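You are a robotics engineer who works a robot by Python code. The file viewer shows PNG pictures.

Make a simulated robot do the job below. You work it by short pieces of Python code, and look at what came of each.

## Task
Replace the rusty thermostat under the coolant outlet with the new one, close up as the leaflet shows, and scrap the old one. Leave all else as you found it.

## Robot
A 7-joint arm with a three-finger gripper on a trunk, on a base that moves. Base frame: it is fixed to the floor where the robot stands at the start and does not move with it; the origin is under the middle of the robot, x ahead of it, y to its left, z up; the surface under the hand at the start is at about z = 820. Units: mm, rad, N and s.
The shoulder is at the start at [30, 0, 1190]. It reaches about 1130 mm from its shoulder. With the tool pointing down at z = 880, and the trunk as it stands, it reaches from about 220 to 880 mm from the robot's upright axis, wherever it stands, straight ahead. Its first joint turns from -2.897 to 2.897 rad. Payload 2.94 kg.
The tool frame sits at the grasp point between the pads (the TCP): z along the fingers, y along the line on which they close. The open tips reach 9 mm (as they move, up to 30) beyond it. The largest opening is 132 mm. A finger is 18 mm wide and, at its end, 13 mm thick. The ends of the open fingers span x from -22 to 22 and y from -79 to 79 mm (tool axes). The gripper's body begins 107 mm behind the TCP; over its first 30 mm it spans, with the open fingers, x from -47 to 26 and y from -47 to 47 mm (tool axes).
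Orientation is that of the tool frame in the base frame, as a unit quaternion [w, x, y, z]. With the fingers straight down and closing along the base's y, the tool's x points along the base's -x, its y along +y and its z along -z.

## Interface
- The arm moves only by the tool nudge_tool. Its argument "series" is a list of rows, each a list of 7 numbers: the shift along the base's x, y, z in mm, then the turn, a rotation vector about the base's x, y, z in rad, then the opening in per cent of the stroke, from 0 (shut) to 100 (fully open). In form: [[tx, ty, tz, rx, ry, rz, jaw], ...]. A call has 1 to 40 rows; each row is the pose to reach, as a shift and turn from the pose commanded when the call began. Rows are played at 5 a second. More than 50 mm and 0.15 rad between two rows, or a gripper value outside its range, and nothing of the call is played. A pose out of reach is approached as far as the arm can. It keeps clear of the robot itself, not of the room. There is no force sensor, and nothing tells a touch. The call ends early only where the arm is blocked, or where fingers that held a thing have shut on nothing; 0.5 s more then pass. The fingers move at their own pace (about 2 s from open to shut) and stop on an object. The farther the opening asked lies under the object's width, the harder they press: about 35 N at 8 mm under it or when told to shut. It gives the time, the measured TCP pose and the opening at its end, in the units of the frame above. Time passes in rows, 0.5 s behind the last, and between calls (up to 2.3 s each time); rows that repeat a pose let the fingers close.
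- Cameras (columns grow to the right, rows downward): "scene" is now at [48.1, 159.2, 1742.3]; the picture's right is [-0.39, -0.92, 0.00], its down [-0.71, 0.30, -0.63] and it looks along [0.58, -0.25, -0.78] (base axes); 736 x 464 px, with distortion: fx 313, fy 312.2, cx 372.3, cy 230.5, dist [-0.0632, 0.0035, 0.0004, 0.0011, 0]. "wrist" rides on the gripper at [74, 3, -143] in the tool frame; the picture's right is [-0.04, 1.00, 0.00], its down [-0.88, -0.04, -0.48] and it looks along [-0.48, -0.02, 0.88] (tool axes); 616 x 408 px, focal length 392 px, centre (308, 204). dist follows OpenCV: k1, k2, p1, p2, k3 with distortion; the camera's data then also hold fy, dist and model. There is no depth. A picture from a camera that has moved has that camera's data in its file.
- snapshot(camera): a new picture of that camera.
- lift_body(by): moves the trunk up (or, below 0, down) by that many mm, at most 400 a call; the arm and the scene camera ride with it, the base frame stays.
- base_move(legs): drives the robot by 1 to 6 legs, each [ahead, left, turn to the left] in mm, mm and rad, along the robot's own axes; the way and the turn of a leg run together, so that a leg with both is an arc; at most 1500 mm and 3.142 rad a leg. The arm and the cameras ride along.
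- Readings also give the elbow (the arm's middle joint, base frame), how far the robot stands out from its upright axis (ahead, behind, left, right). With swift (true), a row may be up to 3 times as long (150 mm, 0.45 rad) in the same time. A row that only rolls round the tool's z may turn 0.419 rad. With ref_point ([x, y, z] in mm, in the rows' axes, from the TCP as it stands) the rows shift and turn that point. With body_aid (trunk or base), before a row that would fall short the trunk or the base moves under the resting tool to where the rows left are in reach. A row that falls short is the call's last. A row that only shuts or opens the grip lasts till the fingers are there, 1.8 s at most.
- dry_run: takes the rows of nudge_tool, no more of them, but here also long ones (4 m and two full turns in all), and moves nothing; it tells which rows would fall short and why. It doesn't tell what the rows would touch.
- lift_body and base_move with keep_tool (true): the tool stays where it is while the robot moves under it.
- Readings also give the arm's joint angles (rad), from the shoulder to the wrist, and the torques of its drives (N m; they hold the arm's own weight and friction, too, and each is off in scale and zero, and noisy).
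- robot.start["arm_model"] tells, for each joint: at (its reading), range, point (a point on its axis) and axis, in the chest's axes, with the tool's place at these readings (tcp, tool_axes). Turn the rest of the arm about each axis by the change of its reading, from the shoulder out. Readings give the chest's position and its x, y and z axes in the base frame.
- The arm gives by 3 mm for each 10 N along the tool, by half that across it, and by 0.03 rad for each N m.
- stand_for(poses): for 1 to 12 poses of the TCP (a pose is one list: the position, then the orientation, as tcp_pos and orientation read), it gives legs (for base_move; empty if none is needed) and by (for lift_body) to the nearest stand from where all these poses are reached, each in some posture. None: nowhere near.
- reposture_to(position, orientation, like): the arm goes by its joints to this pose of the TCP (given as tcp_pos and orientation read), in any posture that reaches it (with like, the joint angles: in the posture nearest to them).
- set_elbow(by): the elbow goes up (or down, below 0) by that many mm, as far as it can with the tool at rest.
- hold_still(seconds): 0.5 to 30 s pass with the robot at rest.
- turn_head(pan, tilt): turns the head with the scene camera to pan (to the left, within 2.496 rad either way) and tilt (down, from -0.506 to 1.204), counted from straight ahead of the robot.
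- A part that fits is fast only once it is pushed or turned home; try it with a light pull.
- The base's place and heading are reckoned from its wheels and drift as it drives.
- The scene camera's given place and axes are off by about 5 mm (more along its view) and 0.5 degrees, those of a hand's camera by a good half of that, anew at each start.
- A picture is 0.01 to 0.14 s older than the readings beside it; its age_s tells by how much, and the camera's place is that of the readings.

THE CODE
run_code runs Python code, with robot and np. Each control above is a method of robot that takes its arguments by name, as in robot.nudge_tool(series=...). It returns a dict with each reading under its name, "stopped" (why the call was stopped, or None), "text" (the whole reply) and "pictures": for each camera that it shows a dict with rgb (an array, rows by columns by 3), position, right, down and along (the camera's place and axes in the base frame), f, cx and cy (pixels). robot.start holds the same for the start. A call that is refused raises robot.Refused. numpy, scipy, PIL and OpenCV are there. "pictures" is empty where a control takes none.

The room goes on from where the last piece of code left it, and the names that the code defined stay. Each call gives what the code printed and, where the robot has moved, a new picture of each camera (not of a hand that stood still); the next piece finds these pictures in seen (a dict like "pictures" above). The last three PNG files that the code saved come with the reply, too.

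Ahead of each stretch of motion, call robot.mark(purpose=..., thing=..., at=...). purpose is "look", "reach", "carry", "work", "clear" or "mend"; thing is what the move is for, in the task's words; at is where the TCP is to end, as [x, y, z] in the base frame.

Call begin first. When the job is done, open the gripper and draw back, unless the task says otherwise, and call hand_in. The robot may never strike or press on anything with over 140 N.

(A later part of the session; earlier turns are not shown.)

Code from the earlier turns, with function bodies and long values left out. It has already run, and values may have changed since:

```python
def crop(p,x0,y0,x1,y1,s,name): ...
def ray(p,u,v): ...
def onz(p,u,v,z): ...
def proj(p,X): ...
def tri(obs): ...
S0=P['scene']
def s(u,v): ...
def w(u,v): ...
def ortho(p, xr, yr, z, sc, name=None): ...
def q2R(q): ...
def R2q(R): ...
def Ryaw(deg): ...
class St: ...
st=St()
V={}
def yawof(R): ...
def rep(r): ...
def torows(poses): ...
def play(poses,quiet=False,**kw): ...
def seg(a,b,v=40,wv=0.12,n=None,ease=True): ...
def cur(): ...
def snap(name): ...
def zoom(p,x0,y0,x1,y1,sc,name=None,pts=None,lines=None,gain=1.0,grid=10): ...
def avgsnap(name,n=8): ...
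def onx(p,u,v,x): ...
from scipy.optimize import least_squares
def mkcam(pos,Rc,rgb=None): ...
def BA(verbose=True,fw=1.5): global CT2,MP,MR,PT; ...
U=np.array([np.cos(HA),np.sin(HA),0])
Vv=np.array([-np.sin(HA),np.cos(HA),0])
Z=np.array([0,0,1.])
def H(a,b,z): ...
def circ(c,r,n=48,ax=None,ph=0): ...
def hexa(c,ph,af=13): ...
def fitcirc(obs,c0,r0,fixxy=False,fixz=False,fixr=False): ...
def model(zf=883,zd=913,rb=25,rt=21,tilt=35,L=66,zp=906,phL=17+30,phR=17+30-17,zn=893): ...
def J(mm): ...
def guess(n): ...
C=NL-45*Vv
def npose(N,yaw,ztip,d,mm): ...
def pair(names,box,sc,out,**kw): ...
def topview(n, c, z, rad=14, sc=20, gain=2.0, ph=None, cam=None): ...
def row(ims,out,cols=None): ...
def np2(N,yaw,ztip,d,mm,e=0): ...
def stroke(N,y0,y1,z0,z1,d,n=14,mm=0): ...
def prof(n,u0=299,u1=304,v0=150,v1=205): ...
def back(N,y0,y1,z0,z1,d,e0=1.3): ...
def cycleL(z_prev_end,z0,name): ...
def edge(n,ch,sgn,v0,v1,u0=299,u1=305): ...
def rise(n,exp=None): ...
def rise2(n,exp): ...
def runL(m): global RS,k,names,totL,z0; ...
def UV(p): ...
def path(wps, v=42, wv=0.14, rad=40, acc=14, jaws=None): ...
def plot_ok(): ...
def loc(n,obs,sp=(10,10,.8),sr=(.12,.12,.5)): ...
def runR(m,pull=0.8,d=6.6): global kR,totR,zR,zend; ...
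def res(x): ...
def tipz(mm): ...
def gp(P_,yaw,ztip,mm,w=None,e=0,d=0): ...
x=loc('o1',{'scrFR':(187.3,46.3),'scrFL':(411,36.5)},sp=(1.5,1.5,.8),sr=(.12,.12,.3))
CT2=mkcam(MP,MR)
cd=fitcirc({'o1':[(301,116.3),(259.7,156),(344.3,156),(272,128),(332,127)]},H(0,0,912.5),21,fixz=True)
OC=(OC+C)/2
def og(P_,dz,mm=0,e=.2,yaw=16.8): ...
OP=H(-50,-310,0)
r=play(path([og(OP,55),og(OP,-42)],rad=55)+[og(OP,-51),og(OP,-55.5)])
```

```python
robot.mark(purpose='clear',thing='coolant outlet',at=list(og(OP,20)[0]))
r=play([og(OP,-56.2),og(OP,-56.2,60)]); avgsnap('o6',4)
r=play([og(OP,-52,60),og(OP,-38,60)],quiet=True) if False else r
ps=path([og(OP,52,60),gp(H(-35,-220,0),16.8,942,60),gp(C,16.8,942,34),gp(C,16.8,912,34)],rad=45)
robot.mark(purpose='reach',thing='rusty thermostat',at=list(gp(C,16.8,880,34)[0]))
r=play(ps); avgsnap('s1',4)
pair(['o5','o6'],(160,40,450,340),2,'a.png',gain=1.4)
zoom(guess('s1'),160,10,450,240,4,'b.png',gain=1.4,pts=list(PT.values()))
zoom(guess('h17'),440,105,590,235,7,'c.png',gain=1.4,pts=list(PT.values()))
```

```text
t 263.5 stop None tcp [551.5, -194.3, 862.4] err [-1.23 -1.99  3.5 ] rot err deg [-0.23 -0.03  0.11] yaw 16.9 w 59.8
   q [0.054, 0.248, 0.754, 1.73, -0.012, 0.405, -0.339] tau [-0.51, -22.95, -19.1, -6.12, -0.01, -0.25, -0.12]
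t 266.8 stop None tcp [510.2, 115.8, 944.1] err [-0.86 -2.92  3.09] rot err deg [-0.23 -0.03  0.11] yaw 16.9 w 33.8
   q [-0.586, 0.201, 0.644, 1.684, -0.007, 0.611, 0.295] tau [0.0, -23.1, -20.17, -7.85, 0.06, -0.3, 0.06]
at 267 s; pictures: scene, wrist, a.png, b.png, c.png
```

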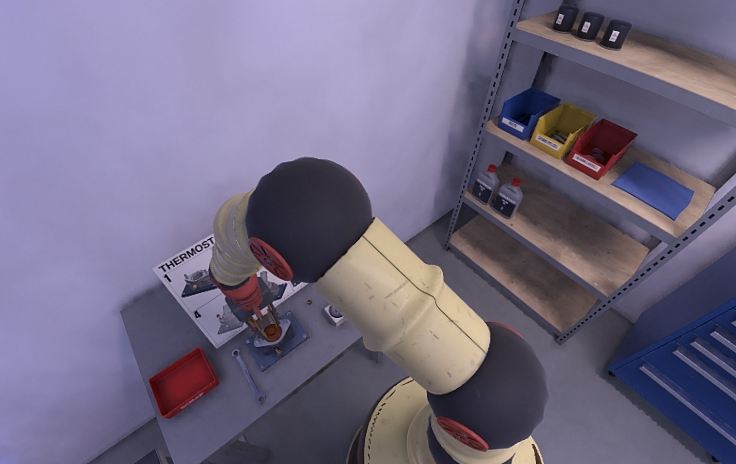

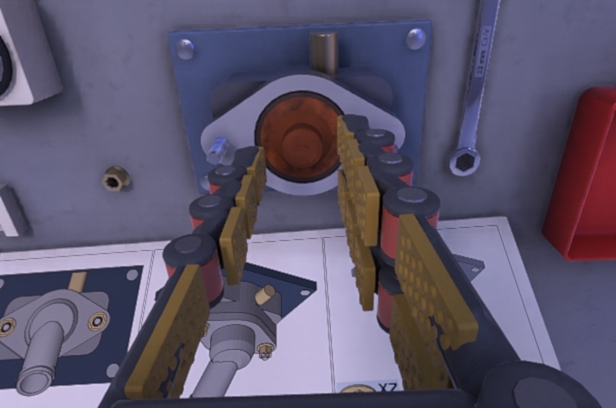

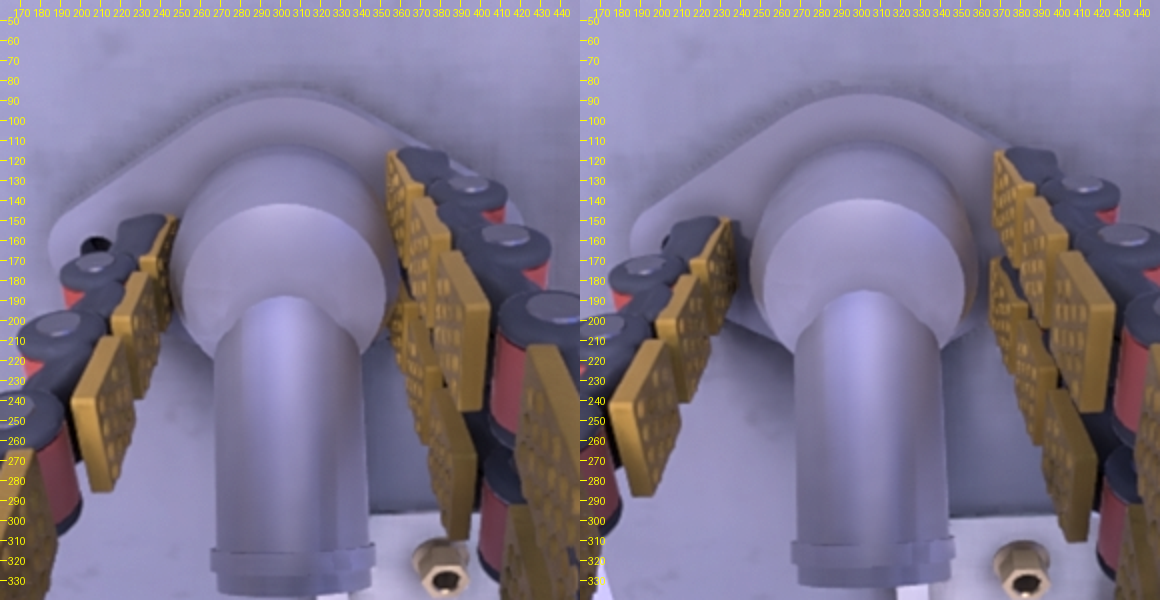

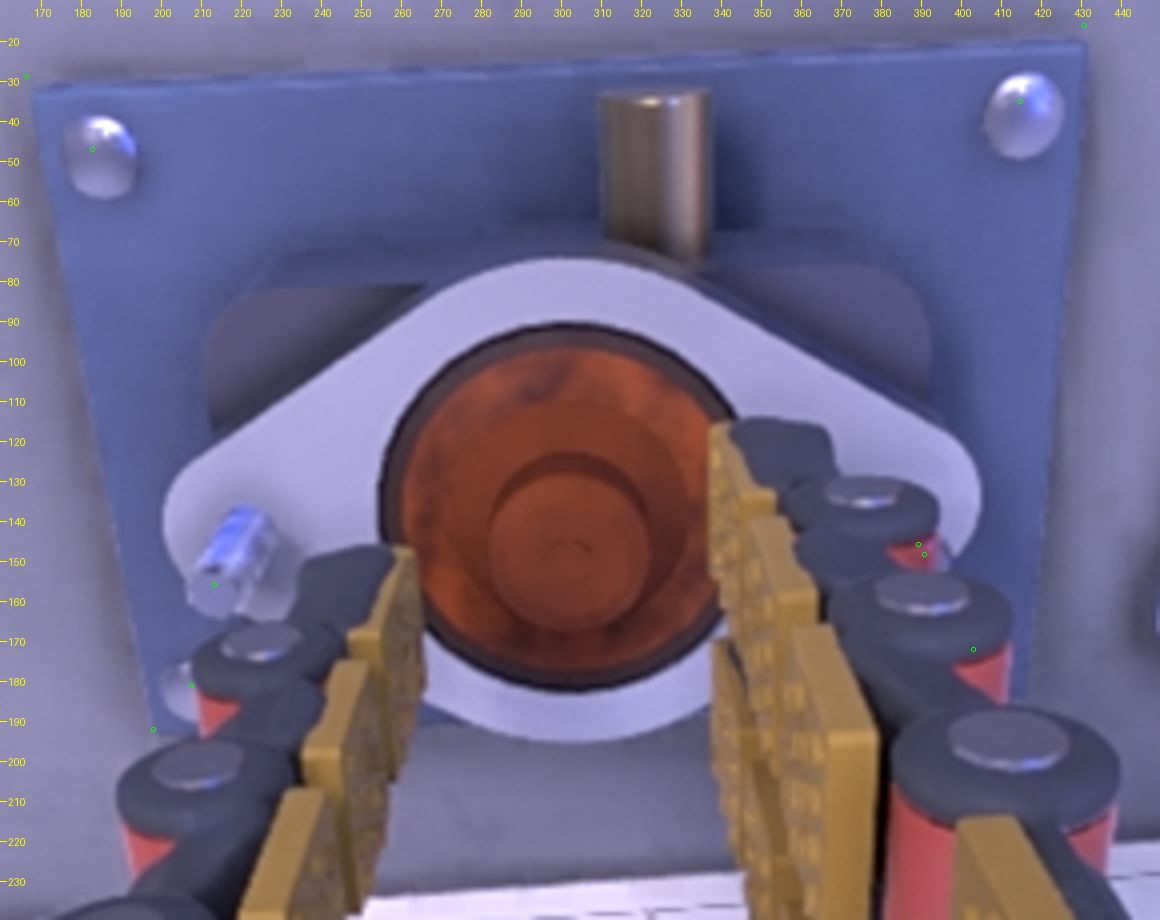

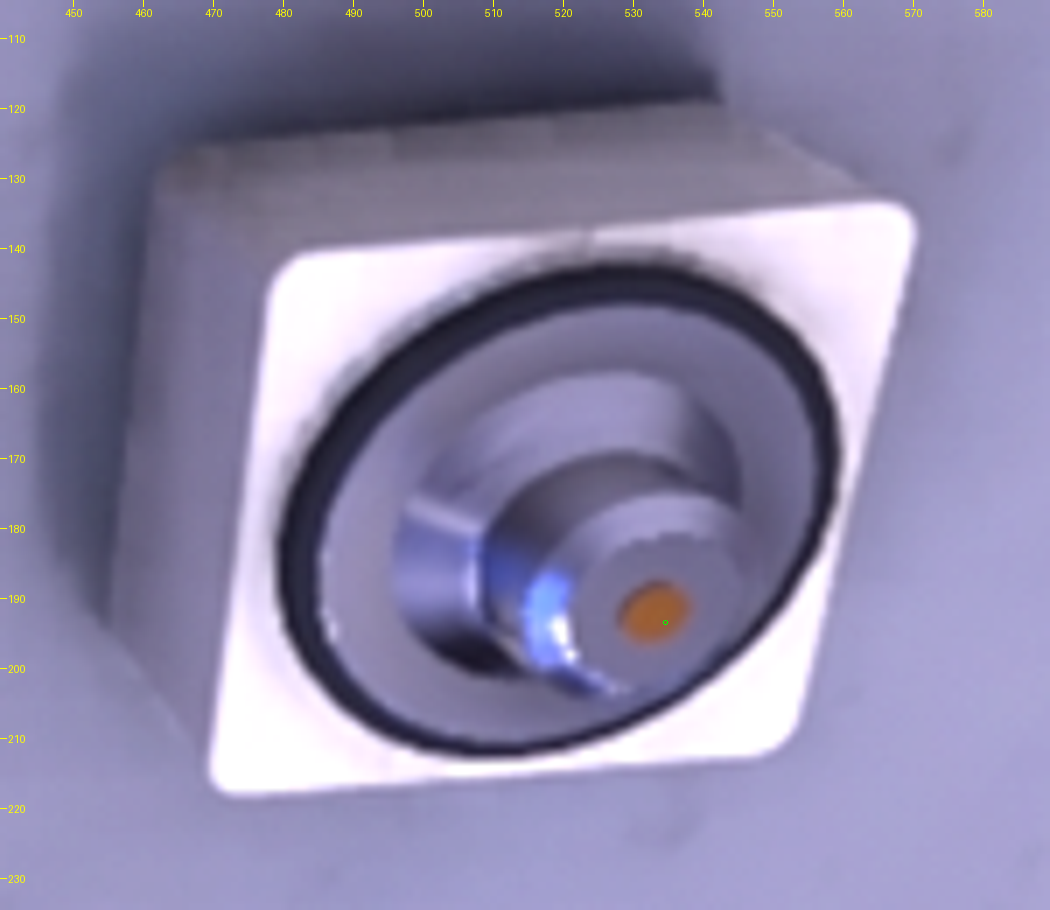

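```python
x=loc('s1',{'scrFR':(184.5,48.7),'scrFL':(415.3,38.3),'studR':(213.3,158.3)},sp=(1.5,1.5,.8),sr=(.15,.15,.3))
c=V['s1']['cam']
def onu(c,u,v,a,P0=None):
    o,d=ray(c,u,v); t=(((C if P0 is None else P0)-o)@U+a)/(d@U); return UV(o+t*d)
for n,u,v,a in[('rim near',302,73.7,-35),('rim far',302,195,35),('recess near',302,89.7,-26),('recess far',302,182.6,26),('cone base',302,109.5,-15.5),('cyl base',302,122,-10),('cyl top',302,127.5,-10),('cyl far',302,167,10),('dot',302,149.5,0)]: print(n,onu(c,u,v,a))
print(UV(fitcirc({'s1':[(302,89.7),(302,182.6),(254,136),(268,103),(336,104)]},H(0,0,873),26,fixz=True)[0]),fitcirc({'s1':[(302,89.7),(302,182.6),(254,136),(268,103),(336,104)]},H(0,0,873),26,fixxy=True))
print(fitcirc({'s1':[(302,127.5),(302,167),(281.7,147),(322,147)]},H(0,0,888),10,fixxy=True))
f=fitcirc({'w0':[(375,85),(349.5,111),(399.5,108),(373,135.3)],'w1':[(62,28.7),(38.3,53),(101,66),(77,90.7),(90,42),(50,78)]},PT['dot']-18*Z,25); print('new seal',UV(f[0]),f[1:], UV(PT['dot']))
print('bin',[UV(tri([(V['w2']['cam'],*a),(V['w4']['cam'],*b)])[0]) for a,b in(((482,82),(469,69)),((470,216),(467,193)))])
print([UV(onz(S0,*s(u,v),862)) for u,v in((60,940),(285,790),(387,945),(160,1105))])
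```

```text
loc s1 [-1.39 -0.39 -0.05 -0.14 -0.02  0.27] res px [-0.54  0.16  0.06  0.04  0.4  -0.21]
rim near [-35.     1.38 871.76]
rim far [ 35.    -1.5  873.12]
recess near [-26.     0.98 867.88]
recess far [ 26.    -1.11 874.69]
cone base [-15.5    0.55 868.67]
cyl base [-10.     0.36 873.63]
cyl top [-10.     0.44 883.27]
cyl far [ 10.    -0.34 888.77]
dot [ -0.     0.07 888.99]
[ -0.13  -0.03 873.  ] (array([511.06, 118.72, 872.65]), np.float64(26.93188866715635), np.float64(0.13567434726826424))
(array([511.06, 118.72, 886.45]), np.float64(10.82494865747052), np.float64(0.19471887886976283))
new seal [ -48.52 -189.05  850.44] (np.float64(26.720634343992486), np.float64(0.307662574064173)) [ -48.7  -189.18  869.95]
bin [array([ -1.91, 196.89, 802.29]), array([119.49, 201.95, 817.52])]
[array([102.07, 344.64, 862.  ]), array([103.96, 199.42, 862.  ]), array([-19.26, 197.41, 862.  ]), array([-19.23, 337.24, 862.  ])]
at 267 s; pictures: none, as the robot has not moved
```

```python
st.p=st.p+x[:3]*.7
def tipz(mm): return np.interp(mm,[0,27,54,80,110,132],[29.7,29.5,27.6,23.8,16.5,9])
def tg(P_,z,mm=0,yaw=16.8): return gp(P_,yaw,z,mm,w=22)
r=play([tg(C,z,34) for z in(906,895,884,878.5)]+[tg(C,878.5)]); avgsnap('s2',4)
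assert 18<r['gripper_width']<24
BIN=H(40,270,0)
robot.mark(purpose='carry',thing='rusty thermostat, to the scrap bin',at=list(tg(BIN,860)[0]))
r=play([tg(C,878.5+dz) for dz in(2,6,13,24,38,52,64,70)]); avgsnap('s3',4)
pair(['s2','s3'],(200,40,410,260),3,'a.png',gain=1.4)
sc_=robot.snapshot(camera='scene')['pictures']['scene']; zoom(sc_,140,270,320,430,6,'b.png',gain=1.6)
print('bin',UV(tri([(V['w2']['cam'],460,219),(V['w6']['cam'],280.5,371)])[0]))
for z in(850,860,870): print([UV(onz(V['w2']['cam'],u,v,z)) for u,v in((479,77),(460,219))],UV(onz(V['w6']['cam'],280.5,371,z)))
```

```text
t 268.7 stop None tcp [512.5, 116.7, 911.5] err [ 1.44 -2.02  3.46] rot err deg [-0.37  0.18  0.22] yaw 17.0 w 21.8
   q [-0.586, 0.257, 0.668, 1.658, -0.009, 0.559, 0.298] tau [-1.15, -24.91, -20.54, -6.8, 0.06, -0.28, 0.07]
t 270.8 stop None tcp [513.6, 117.4, 978.3] err [ 2.54 -1.32  0.26] rot err deg [-0.49  0.16  0.22] yaw 17.0 w 21.8
   q [-0.586, 0.161, 0.609, 1.688, -0.005, 0.684, 0.295] tau [-0.23, -23.42, -20.61, -8.39, 0.08, -0.31, -0.06]
bin [ 99.12 174.1  859.37]
[array([-16.63, 173.39, 850.  ]), array([103.25, 177.71, 850.  ])] [105.44 186.23 850.  ]
[array([-18.69, 169.13, 860.  ]), array([ 97.08, 173.3 , 860.  ])] [100.37 174.47 860.  ]
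[array([-20.74, 164.87, 870.  ]), array([ 90.91, 168.89, 870.  ])] [ 95.3  162.71 870.  ]
at 271 s; pictures: scene, wrist, a.png, b.png
```

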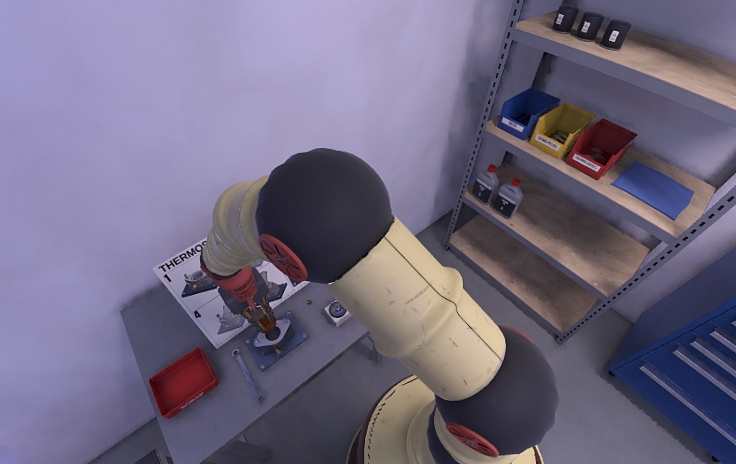

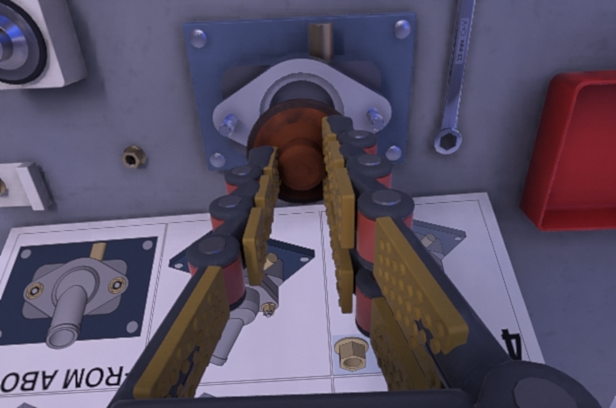

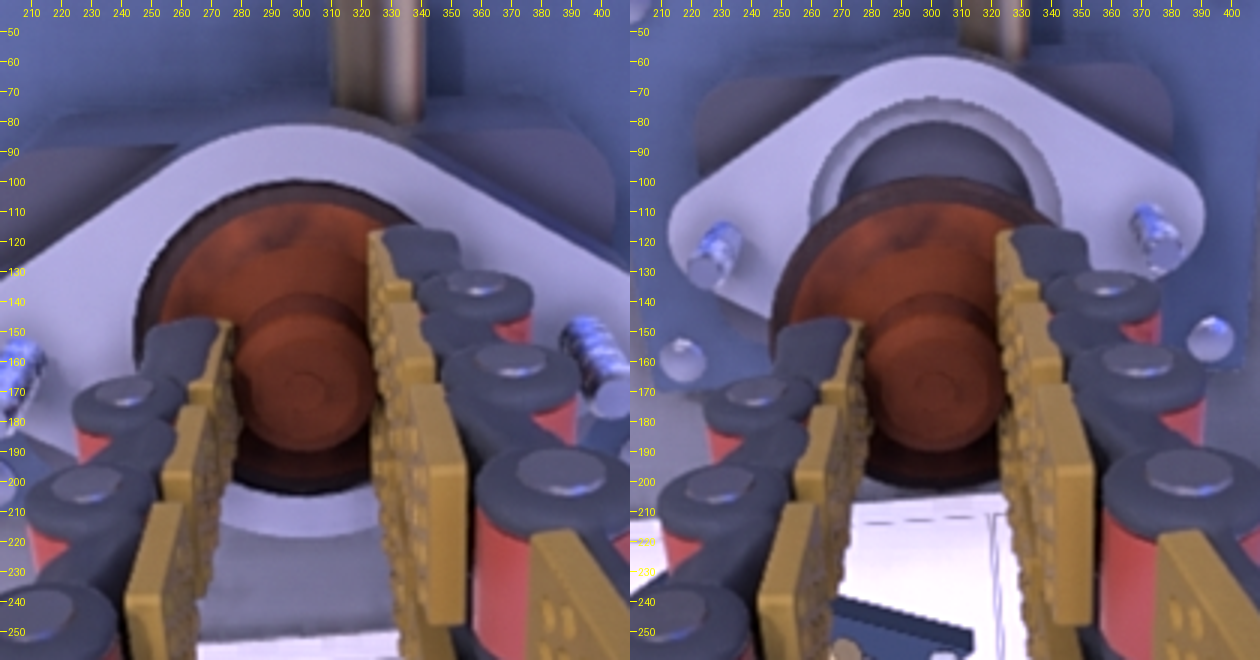

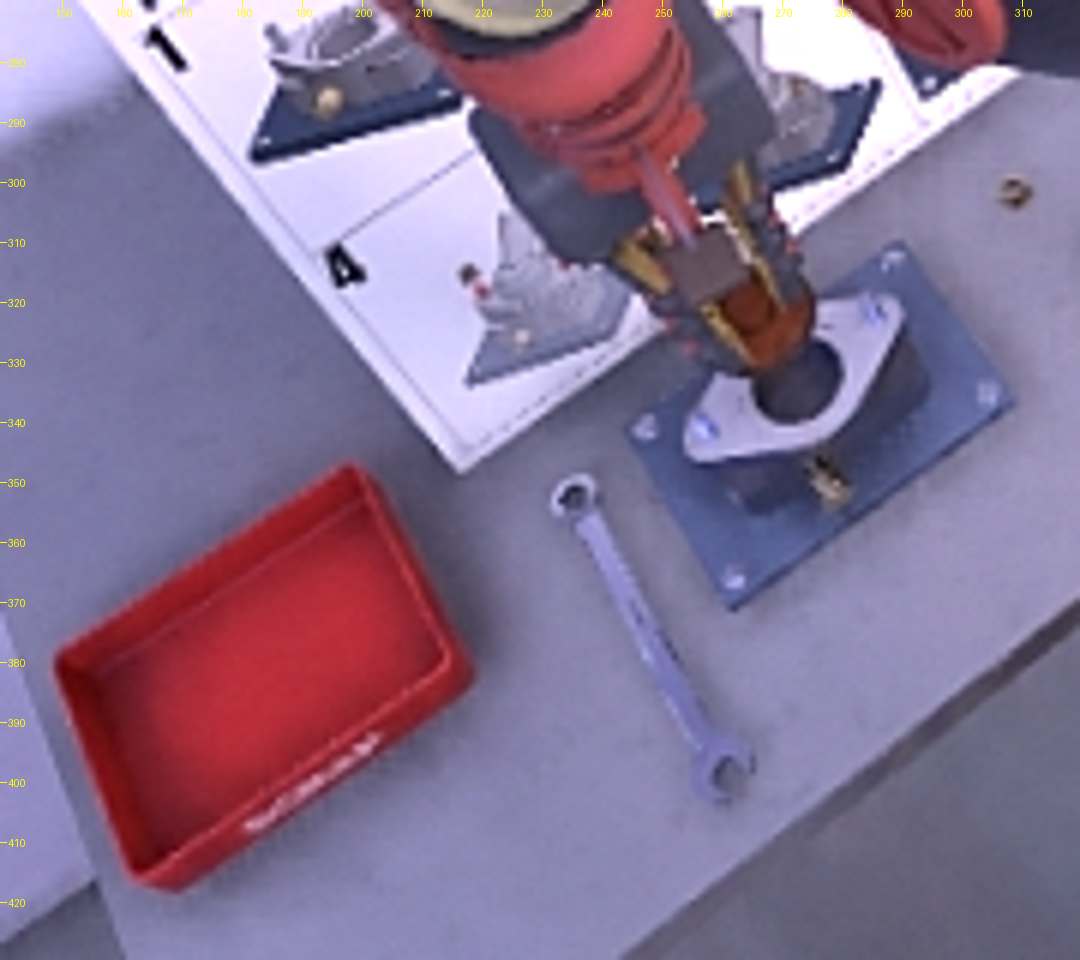

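```python
BIN=H(40,252,0)
robot.mark(purpose='carry',thing='rusty thermostat, to the scrap bin',at=list(tg(BIN,856)[0]))
r=play(path([tg(BIN,950),tg(BIN,866)],rad=55)+[tg(BIN,858)]); avgsnap('s4',4)
pair(['s3','s4'],(200,40,410,260),3,'a.png',gain=1.4)
```

```text
t 273.6 stop None tcp [477.8, 368.9, 889.6] err [ 1.29 -2.63  2.06] rot err deg [-0.24  0.08  0.22] yaw 17.0 w 21.8
   q [-0.935, 0.611, 0.518, 1.253, -0.003, 0.757, 0.642] tau [-0.1, -33.36, -23.46, -9.2, 0.06, -0.31, 0.03]
at 274 s; pictures: scene, wrist, a.png
```

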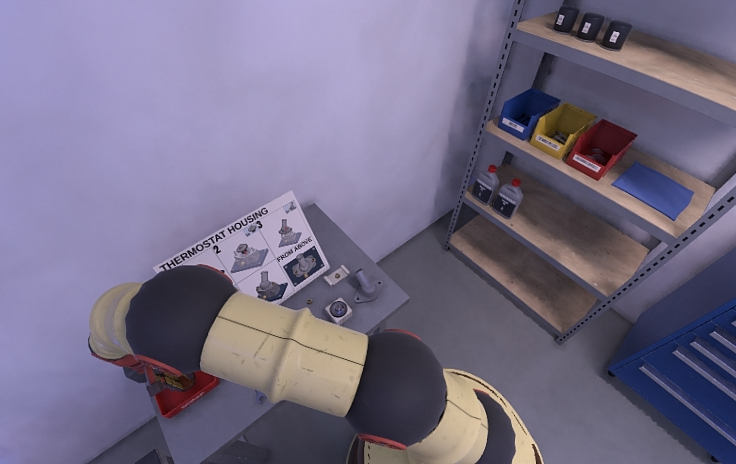

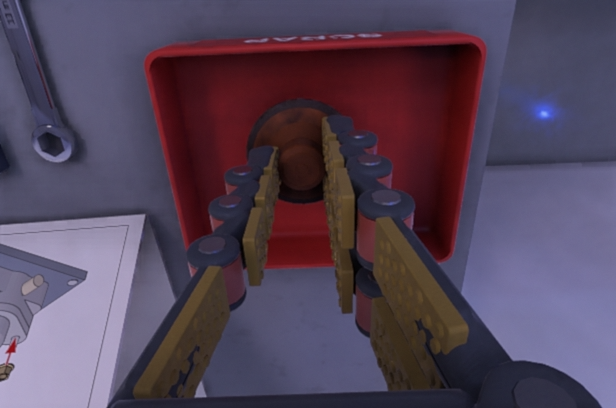

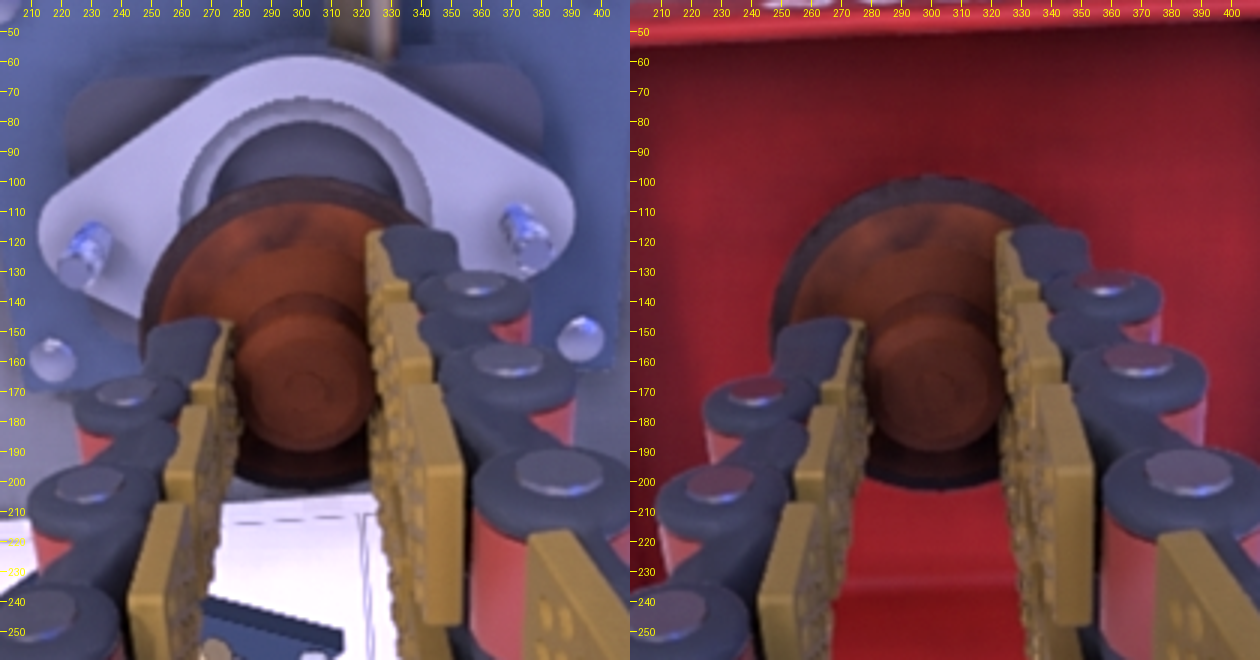

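```python
r=play([tg(BIN,854),tg(BIN,852.5)])
robot.mark(purpose='clear',thing='rusty thermostat',at=list(tg(BIN,915)[0]))
r=play([tg(BIN,852.5,44)]+[tg(BIN,z,44) for z in(860,880,905)]); avgsnap('s5',2)
NT=H(-48.6,-189.1,0)
robot.mark(purpose='reach',thing='new thermostat',at=list(tg(NT,858)[0]))
r=play(path([tg(H(30,200,0),935,36),tg(NT,935,36),tg(NT,888,36)],rad=45)); avgsnap('s6',4)
zoom(guess('s5'),120,0,500,280,2,'a.png',gain=1.6)
zoom(guess('s6'),210,60,400,230,6,'b.png',gain=1.4,pts=list(PT.values()),lines=[circ(NT+850.5*Z,26.7)])
```

```text
t 274.1 stop None tcp [478.8, 369.4, 886.9] err [ 2.29 -2.13  4.86] rot err deg [-0.36  0.06  0.22] yaw 17.0 w 21.8
   q [-0.934, 0.618, 0.518, 1.248, -0.003, 0.756, 0.642] tau [-1.23, -31.5, -21.88, -8.15, 0.12, -0.47, 0.06]
t 276.2 stop None tcp [477.9, 368.9, 937.2] err [ 1.39 -2.63  2.66] rot err deg [-0.34 -0.05  0.22] yaw 17.0 w 44.2
   q [-0.935, 0.552, 0.494, 1.274, -0.005, 0.822, 0.644] tau [-0.74, -32.14, -24.02, -10.03, -0.07, -0.23, 0.04]
t 279.7 stop None tcp [520.7, -77.8, 921.4] err [ 1.51 -1.44  3.86] rot err deg [-0.36  0.06  0.11] yaw 16.9 w 36.6
   q [-0.206, 0.11, 0.71, 1.836, -0.012, 0.482, -0.079] tau [-0.68, -20.65, -18.7, -5.98, -0.01, -0.18, -0.04]
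at 280 s; pictures: scene, wrist, a.png, b.png
```

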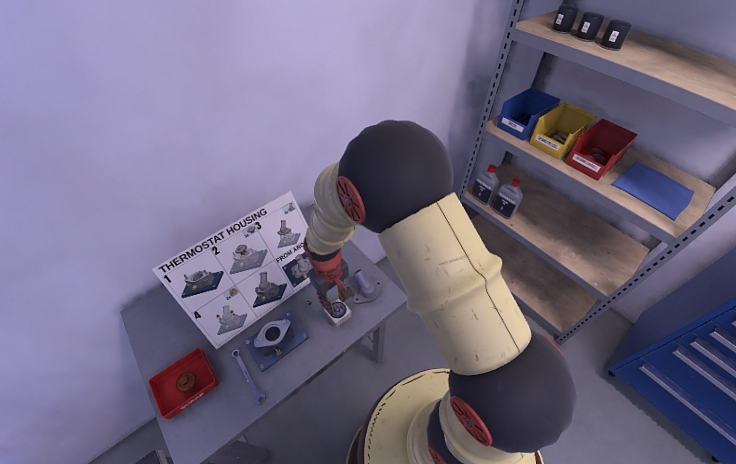

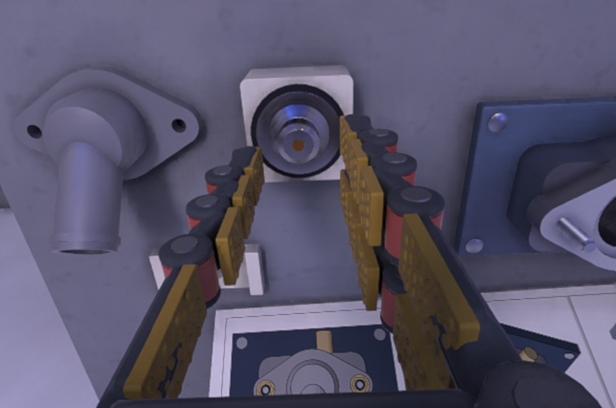

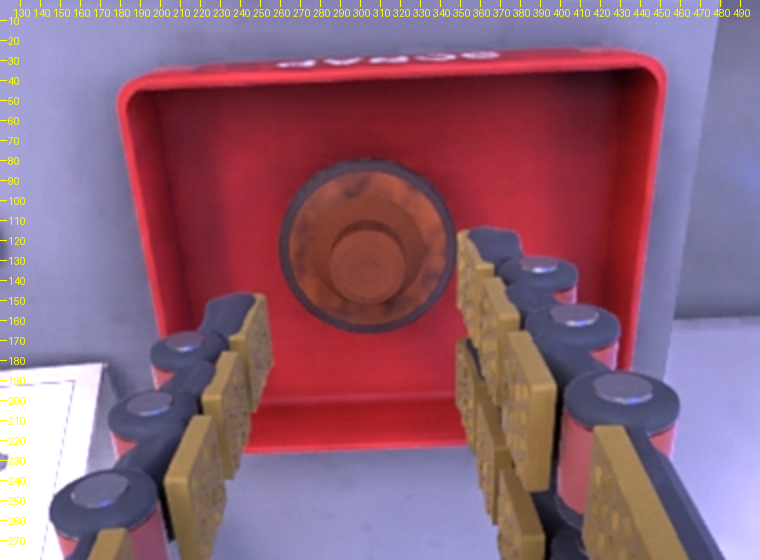

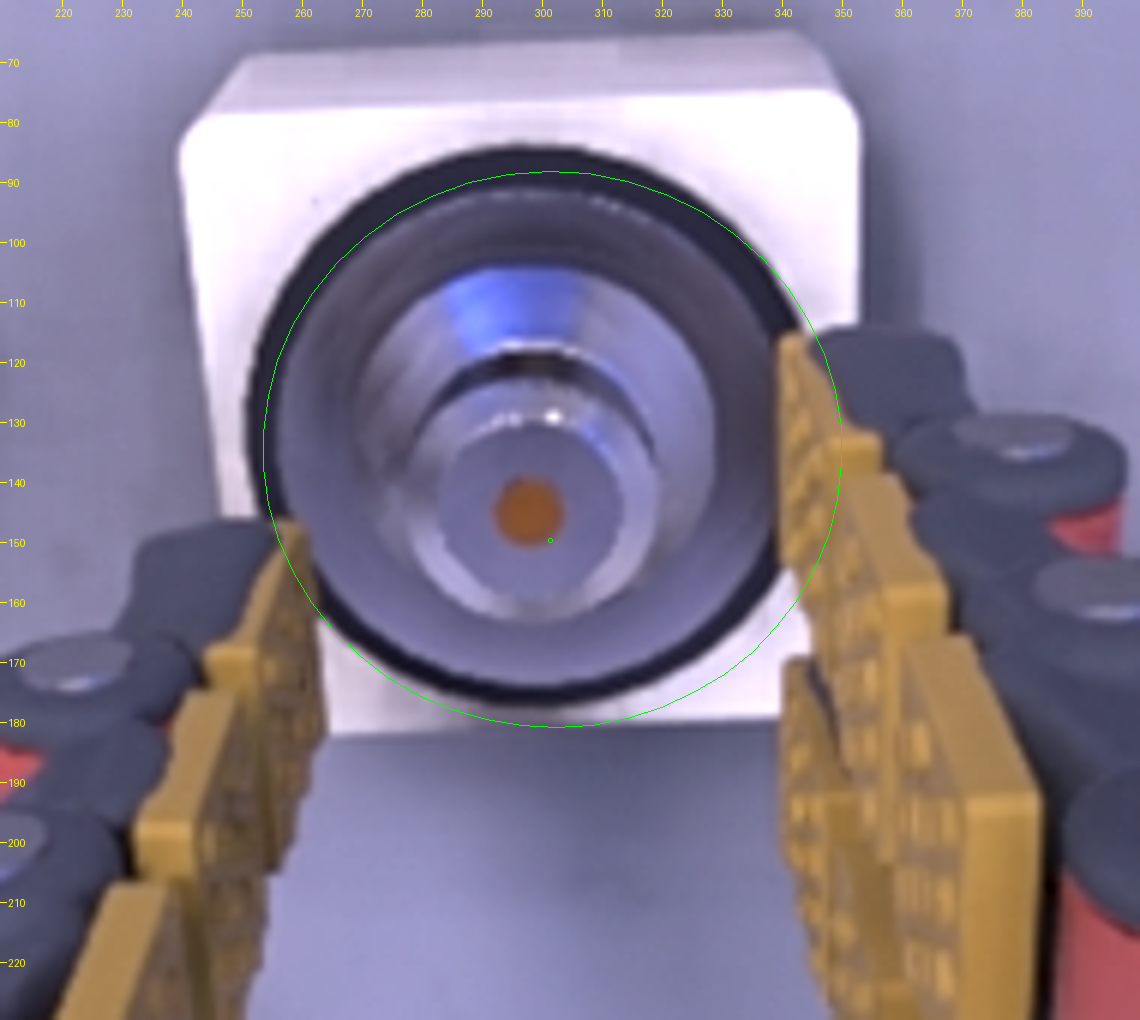

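```python
f=fitcirc({'s6':[(298,83.5),(250.3,130),(298,177.5),(262,98),(334,100),(270,168),(328,168)]},NT+850*Z,26.7,fixr=True); print(UV(f[0]),f[2], UV(onz(V['s6']['cam'],297.8,145,868.5)))
NT2=onz(V['s6']['cam'],297.8,145,868.5)
r=play([tg(NT2,z,36) for z in(882,872,862,856.5)]+[tg(NT2,856.5)]); avgsnap('s7',4)
assert 18<r['gripper_width']<24
robot.mark(purpose='carry',thing='new thermostat, into the housing seat',at=list(tg(C,878)[0]))
r=play([tg(NT2,858.5),tg(NT2,864),tg(NT2,874),tg(NT2,890)]) if False else r
r=play(path([tg(NT2,948),tg(C,948),tg(C,918)],rad=40,acc=8)); avgsnap('s8',4)
pair(['s2','s7'],(200,40,410,260),3,'a.png',gain=1.4)
zoom(guess('s8'),160,10,450,240,4,'b.png',gain=1.4,pts=list(PT.values()))
```

```text
[ -50.94 -190.87  850.44] 0.23801814469112456 [ -50.79 -190.9   868.5 ]
t 281.9 stop None tcp [518.6, -80.7, 889.2] err [ 0.99 -1.99  3.16] rot err deg [0.   0.   0.22] yaw 17.0 w 21.2
   q [-0.199, 0.161, 0.747, 1.817, 0.0, 0.414, -0.098] tau [-0.36, -20.85, -18.85, -5.13, 0.0, -0.26, -0.16]
t 284.8 stop None tcp [512.7, 119.9, 950.3] err [1.64 1.18 2.76] rot err deg [-0.21 -0.15  0.11] yaw 16.9 w 21.2
   q [-0.59, 0.202, 0.628, 1.686, -0.007, 0.618, 0.3] tau [-0.66, -23.72, -20.68, -7.84, -0.06, -0.31, 0.09]
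at 285 s; pictures: scene, wrist, a.png, b.png
```

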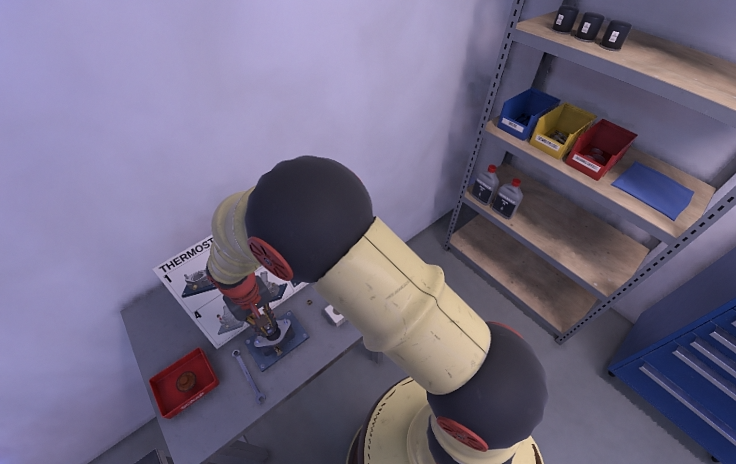

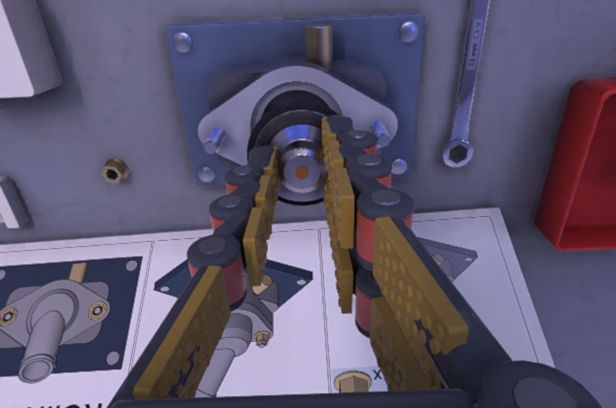

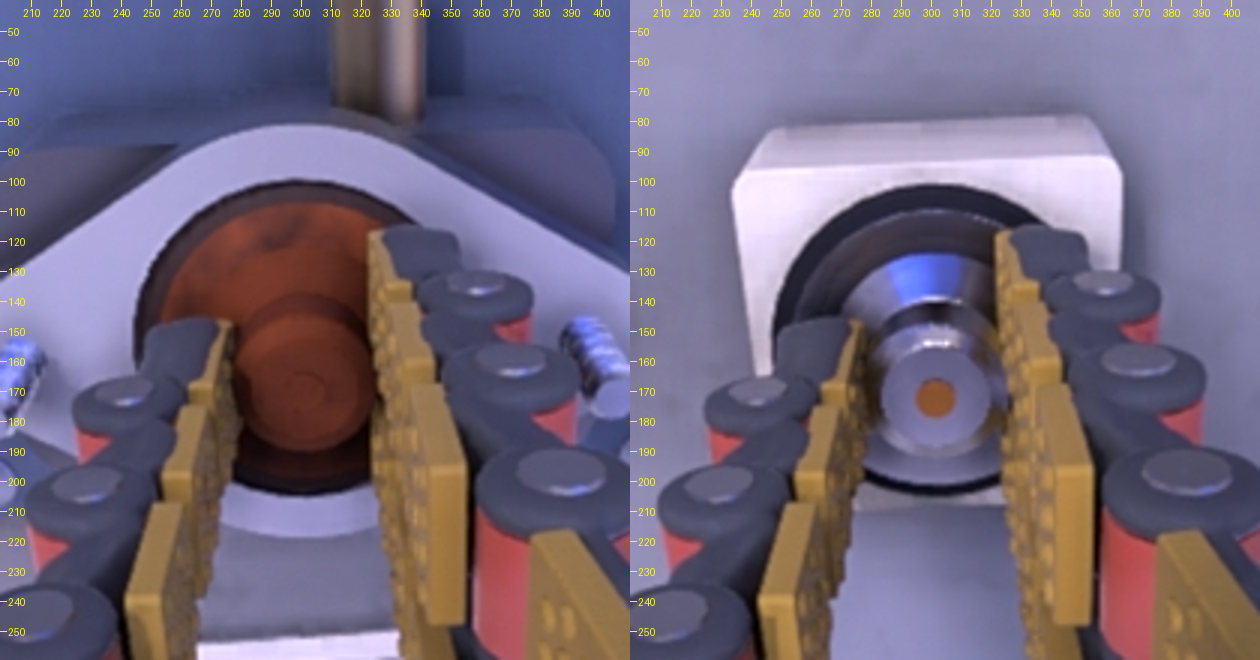

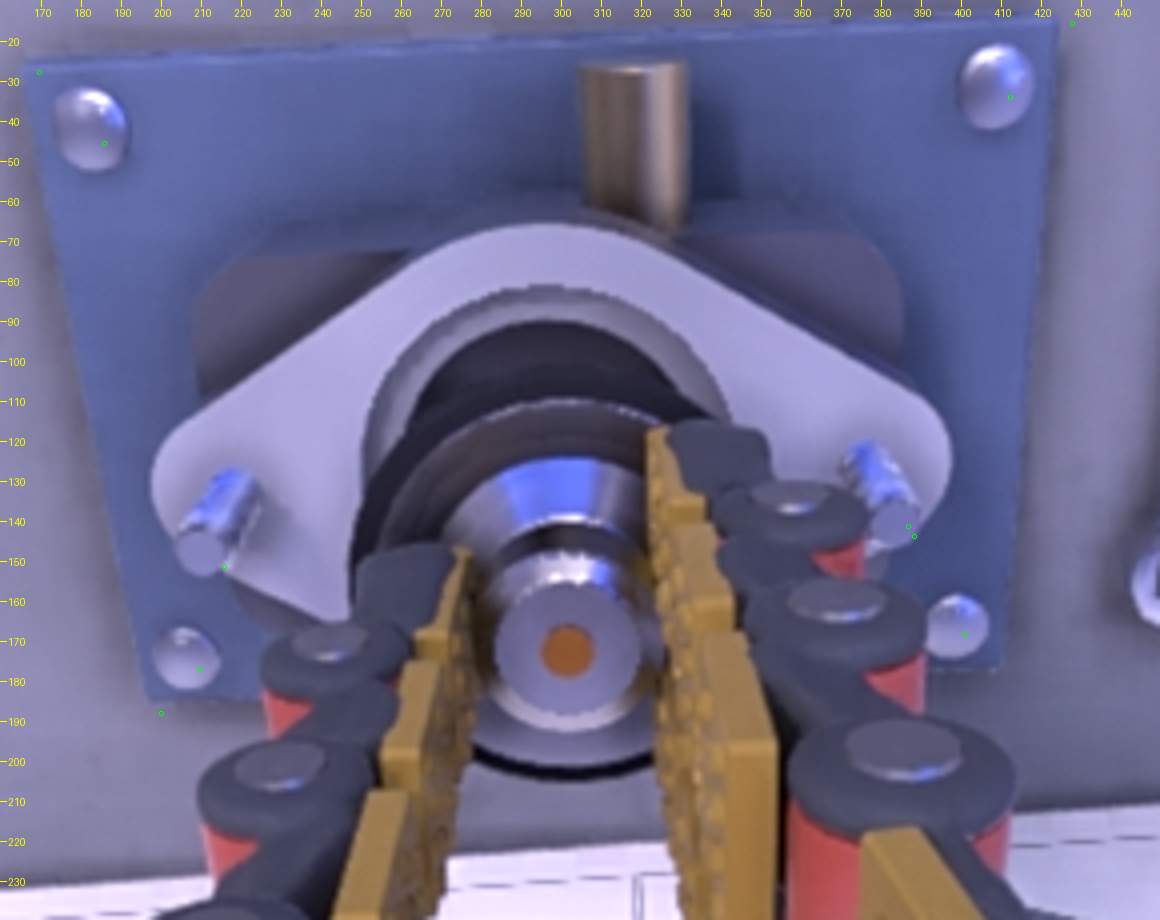

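```python
x=loc('s8',{'scrFR':(182.3,41.8),'scrFL':(408.5,31),'studR':(210,148),'studL':(383.3,141),'scrBR':(206,174),'scrBL':(398.7,166)},sp=(2,2,.8),sr=(.15,.15,.3))
from scipy.ndimage import map_coordinates, gaussian_filter
def edgecirc(n,c0,r,angs,search=3,cam=None,fixr=True,sign=0):
    cam=cam or V[n]['cam']; im=gaussian_filter(V[n]['rgb'].astype(float),(.6,.6,0)); c=np.array(c0,float)
    for it in range(3):
        pts=[]; rs=np.arange(-search,search+.01,.1) if it==0 else np.arange(-1,1.01,.05)
        for a in np.radians(angs):
            dv=np.cos(a)*U+np.sin(a)*Vv; X=c+np.outer(r+rs,dv); uv=proj(cam,X)
            pr=np.stack([map_coordinates(im[...,k],[uv[:,1],uv[:,0]],order=3) for k in range(3)],1); g=np.gradient(pr,axis=0)
            g=np.linalg.norm(g,axis=1) if sign==0 else sign*g.sum(1)
            pts.append(X[np.argmax(g)])
        pts=np.array(pts)
        s_=least_squares(lambda x:np.linalg.norm(pts[:,:2]-x[:2],axis=1)-(r if fixr else x[2]),[c[0],c[1],r],loss='cauchy',f_scale=.2)
        c[:2]=s_.x[:2]; r=r if fixr else s_.x[2]
    return c,r,np.median(abs(s_.fun))
rc=edgecirc('s8',H(0,0,872.5),27,np.arange(110,266,8),fixr=False,sign=1); print('recess',UV(rc[0]),rc[1:])
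tc=edgecirc('s8',H(1.3,2,911.7),24,list(np.arange(160,262,8))+list(np.arange(-20,21,8)),search=1.5,fixr=False,sign=-1); print('therm',UV(tc[0]),tc[1:])
print('dot',UV(onz(V['s8']['cam'],301.4,172.2,930)))
guess('s2'); print('old in hand',UV(edgecirc('s2',H(0,0,872.2),24,list(np.arange(160,262,8))+list(np.arange(-20,21,8)),search=1.5,fixr=False,sign=-1)[0]))
```

```text
loc s8 [ 0.78  3.13  0.22 -0.2  -0.18  0.1 ] res px [-0.6   0.28  0.42  0.01  0.44 -0.27  0.24 -0.27  0.07  0.3  -0.73  0.17]
recess [ -0.27  -0.13 872.5 ] (np.float64(26.889262862888614), np.float64(0.04865372394348633))
therm [  1.44   2.93 911.7 ] (np.float64(23.82513085178999), np.float64(0.05073368104245546))
dot [  0.72   2.89 930.  ]
old in hand [ -0.37   0.32 872.2 ]
at 285 s; pictures: none, as the robot has not moved
```

```python
TC=H(-1.4,-3.05,0)
r=play([tg(TC,z) for z in(914,904,893,886,884)]); avgsnap('s9',4); guess('s9')
def seat(n,zt):
    rim=edgecirc(n,H(-1.5,-3,872.5),35,list(np.arange(155,206,5))+list(np.arange(-15,16,5)),search=3.5,fixr=False,sign=-1)
    tc=edgecirc(n,H(-1.5,-3,zt),24,list(np.arange(160,262,8))+list(np.arange(-20,21,8)),search=1.5,fixr=False,sign=-1)
    print('rim',UV(rim[0]),rim[1:],'therm',UV(tc[0]),tc[1:]); return rim,tc
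print('rim s8',UV(edgecirc('s8',H(0,0,872.5),35.3,list(np.arange(155,206,5)),sign=-1)[0]))
rim,tc=seat('s9',877.7)
ear=edgecirc('s9',H(-1.5,-48,872.5),12,np.arange(205,300,6),sign=-1); print('ear',UV(ear[0]),ear[1:],'ear s8',UV(edgecirc('s8',H(0,-45,872.5),12,np.arange(205,300,6),sign=-1)[0]))
zoom(V['s9']['cam'],160,20,450,240,4,'b.png',gain=1.4)
```

```text
t 286.0 stop None tcp [513.3, 115.5, 916.5] err [2.7  0.1  2.96] rot err deg [-0.32 -0.16  0.11] yaw 16.9 w 21.2
   q [-0.583, 0.246, 0.661, 1.677, -0.009, 0.552, 0.295] tau [-0.27, -24.36, -20.05, -7.27, -0.14, -0.28, -0.1]
rim s8 [  0.37  -0.17 872.5 ]
rim [ -1.03  -0.89 872.5 ] (np.float64(34.95591270809436), np.float64(0.046660502184650454)) therm [ -1.77  -2.75 877.7 ] (np.float64(23.777367967038913), np.float64(0.05561826921521629))
ear [ -1.   -45.68 872.5 ] (12, np.float64(0.013386146231708196)) ear s8 [  0.29 -45.2  872.5 ]
at 286 s; pictures: scene, wrist, b.png
```

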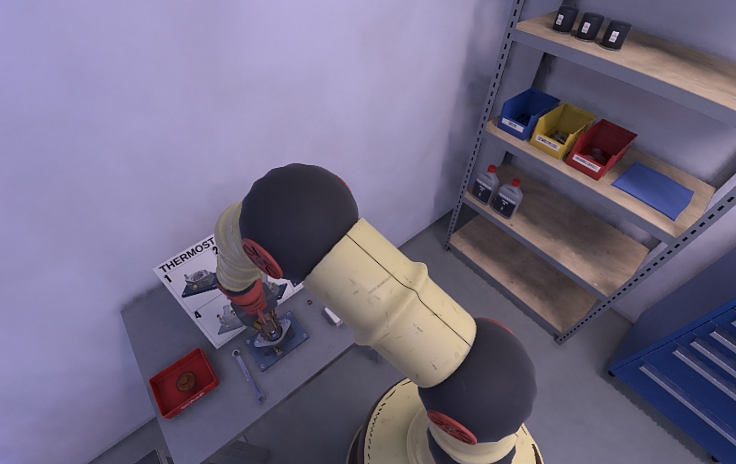

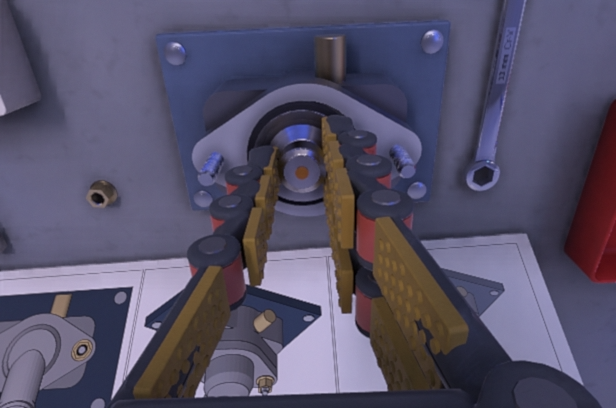

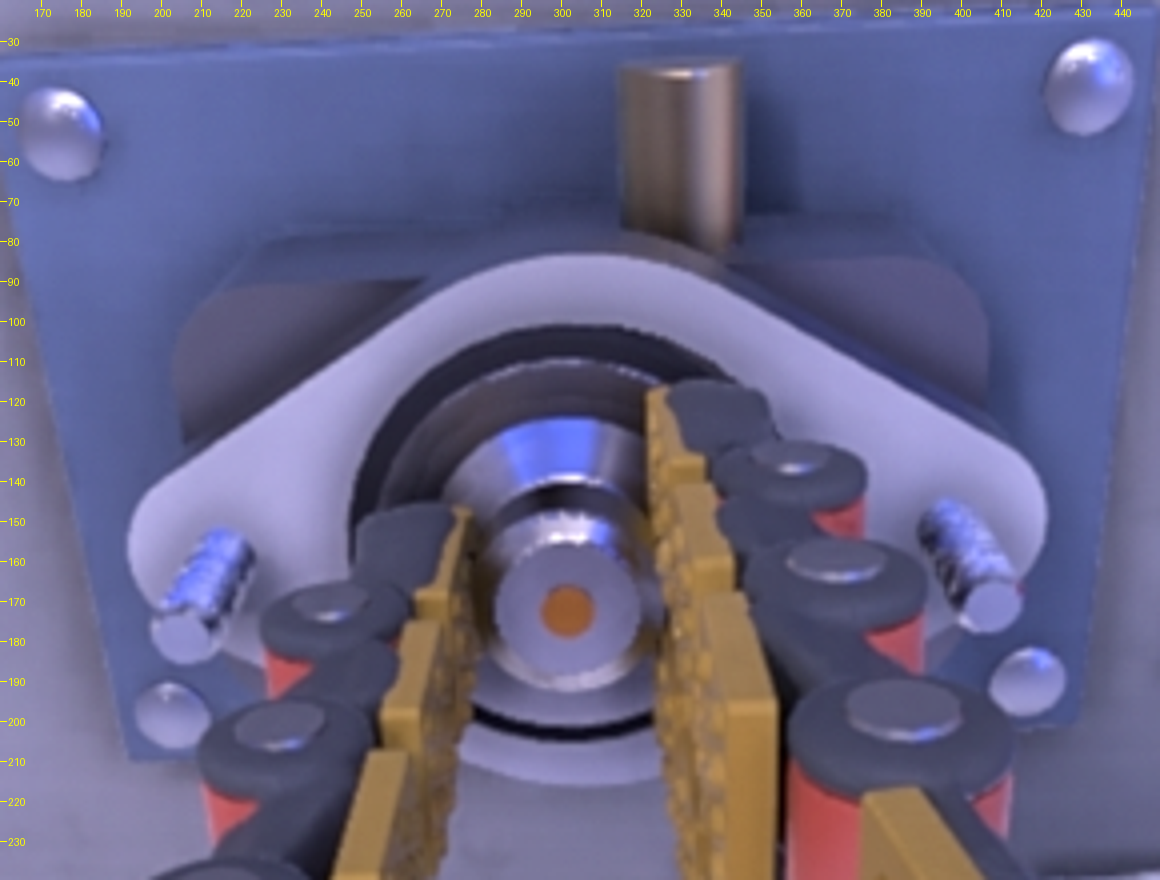

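```python
avgsnap('s10',4); guess('s10'); rim,tc=seat('s10',877.7)
x=loc('s10',{'scrFR':(175,53),'scrFL':(431.7,41.3),'studR':(205,179),'studL':(407.3,171),'scrBR':(202.5,198.3),'scrBL':(416.3,190)},sp=(2,2,.8),sr=(.15,.15,.3))
print(np.abs(V['s10']['rgb'].astype(int)-V['s9']['rgb']).mean())
```

```text
rim [ -1.03  -0.9  872.5 ] (np.float64(34.95677839842982), np.float64(0.042803247084684415)) therm [ -1.78  -2.73 877.7 ] (np.float64(23.77663194181048), np.float64(0.0495678029993023))
loc s10 [ 0.72  1.29  0.41 -0.3  -0.09  0.18] res px [-0.76  0.36  0.47 -0.    0.65 -0.36  0.05  0.01 -0.16  0.26 -0.5  -0.11]
1.8353280706221882
at 286 s; pictures: none, as the robot has not moved
```

```python
TC=TC+0.7*U+1.8*Vv
r=play([tg(TC,z) for z in(883.5,882.5,880.5,878.5,876.8,876.3)]); avgsnap('s11',4); guess('s11')
rim,tc=seat('s11',872.2)
pair(['s2','s11'],(200,60,410,240),3,'a.png',gain=1.4)
```

```text
t 287.4 stop None tcp [510.9, 116.4, 910.5] err [ 0.15 -0.92  4.66] rot err deg [-0.1  -0.13  0.22] yaw 17.0 w 21.2
   q [-0.583, 0.258, 0.665, 1.669, -0.002, 0.545, 0.29] tau [1.11, -22.43, -19.22, -5.83, -0.47, -0.29, 0.03]
rim [ -2.25  -1.17 872.5 ] (np.float64(34.646373744131616), np.float64(0.04326581223602588)) therm [ -1.98  -0.89 872.2 ] (np.float64(23.46645693337497), np.float64(0.04555767873925376))
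at 287 s; pictures: scene, wrist, a.png
```

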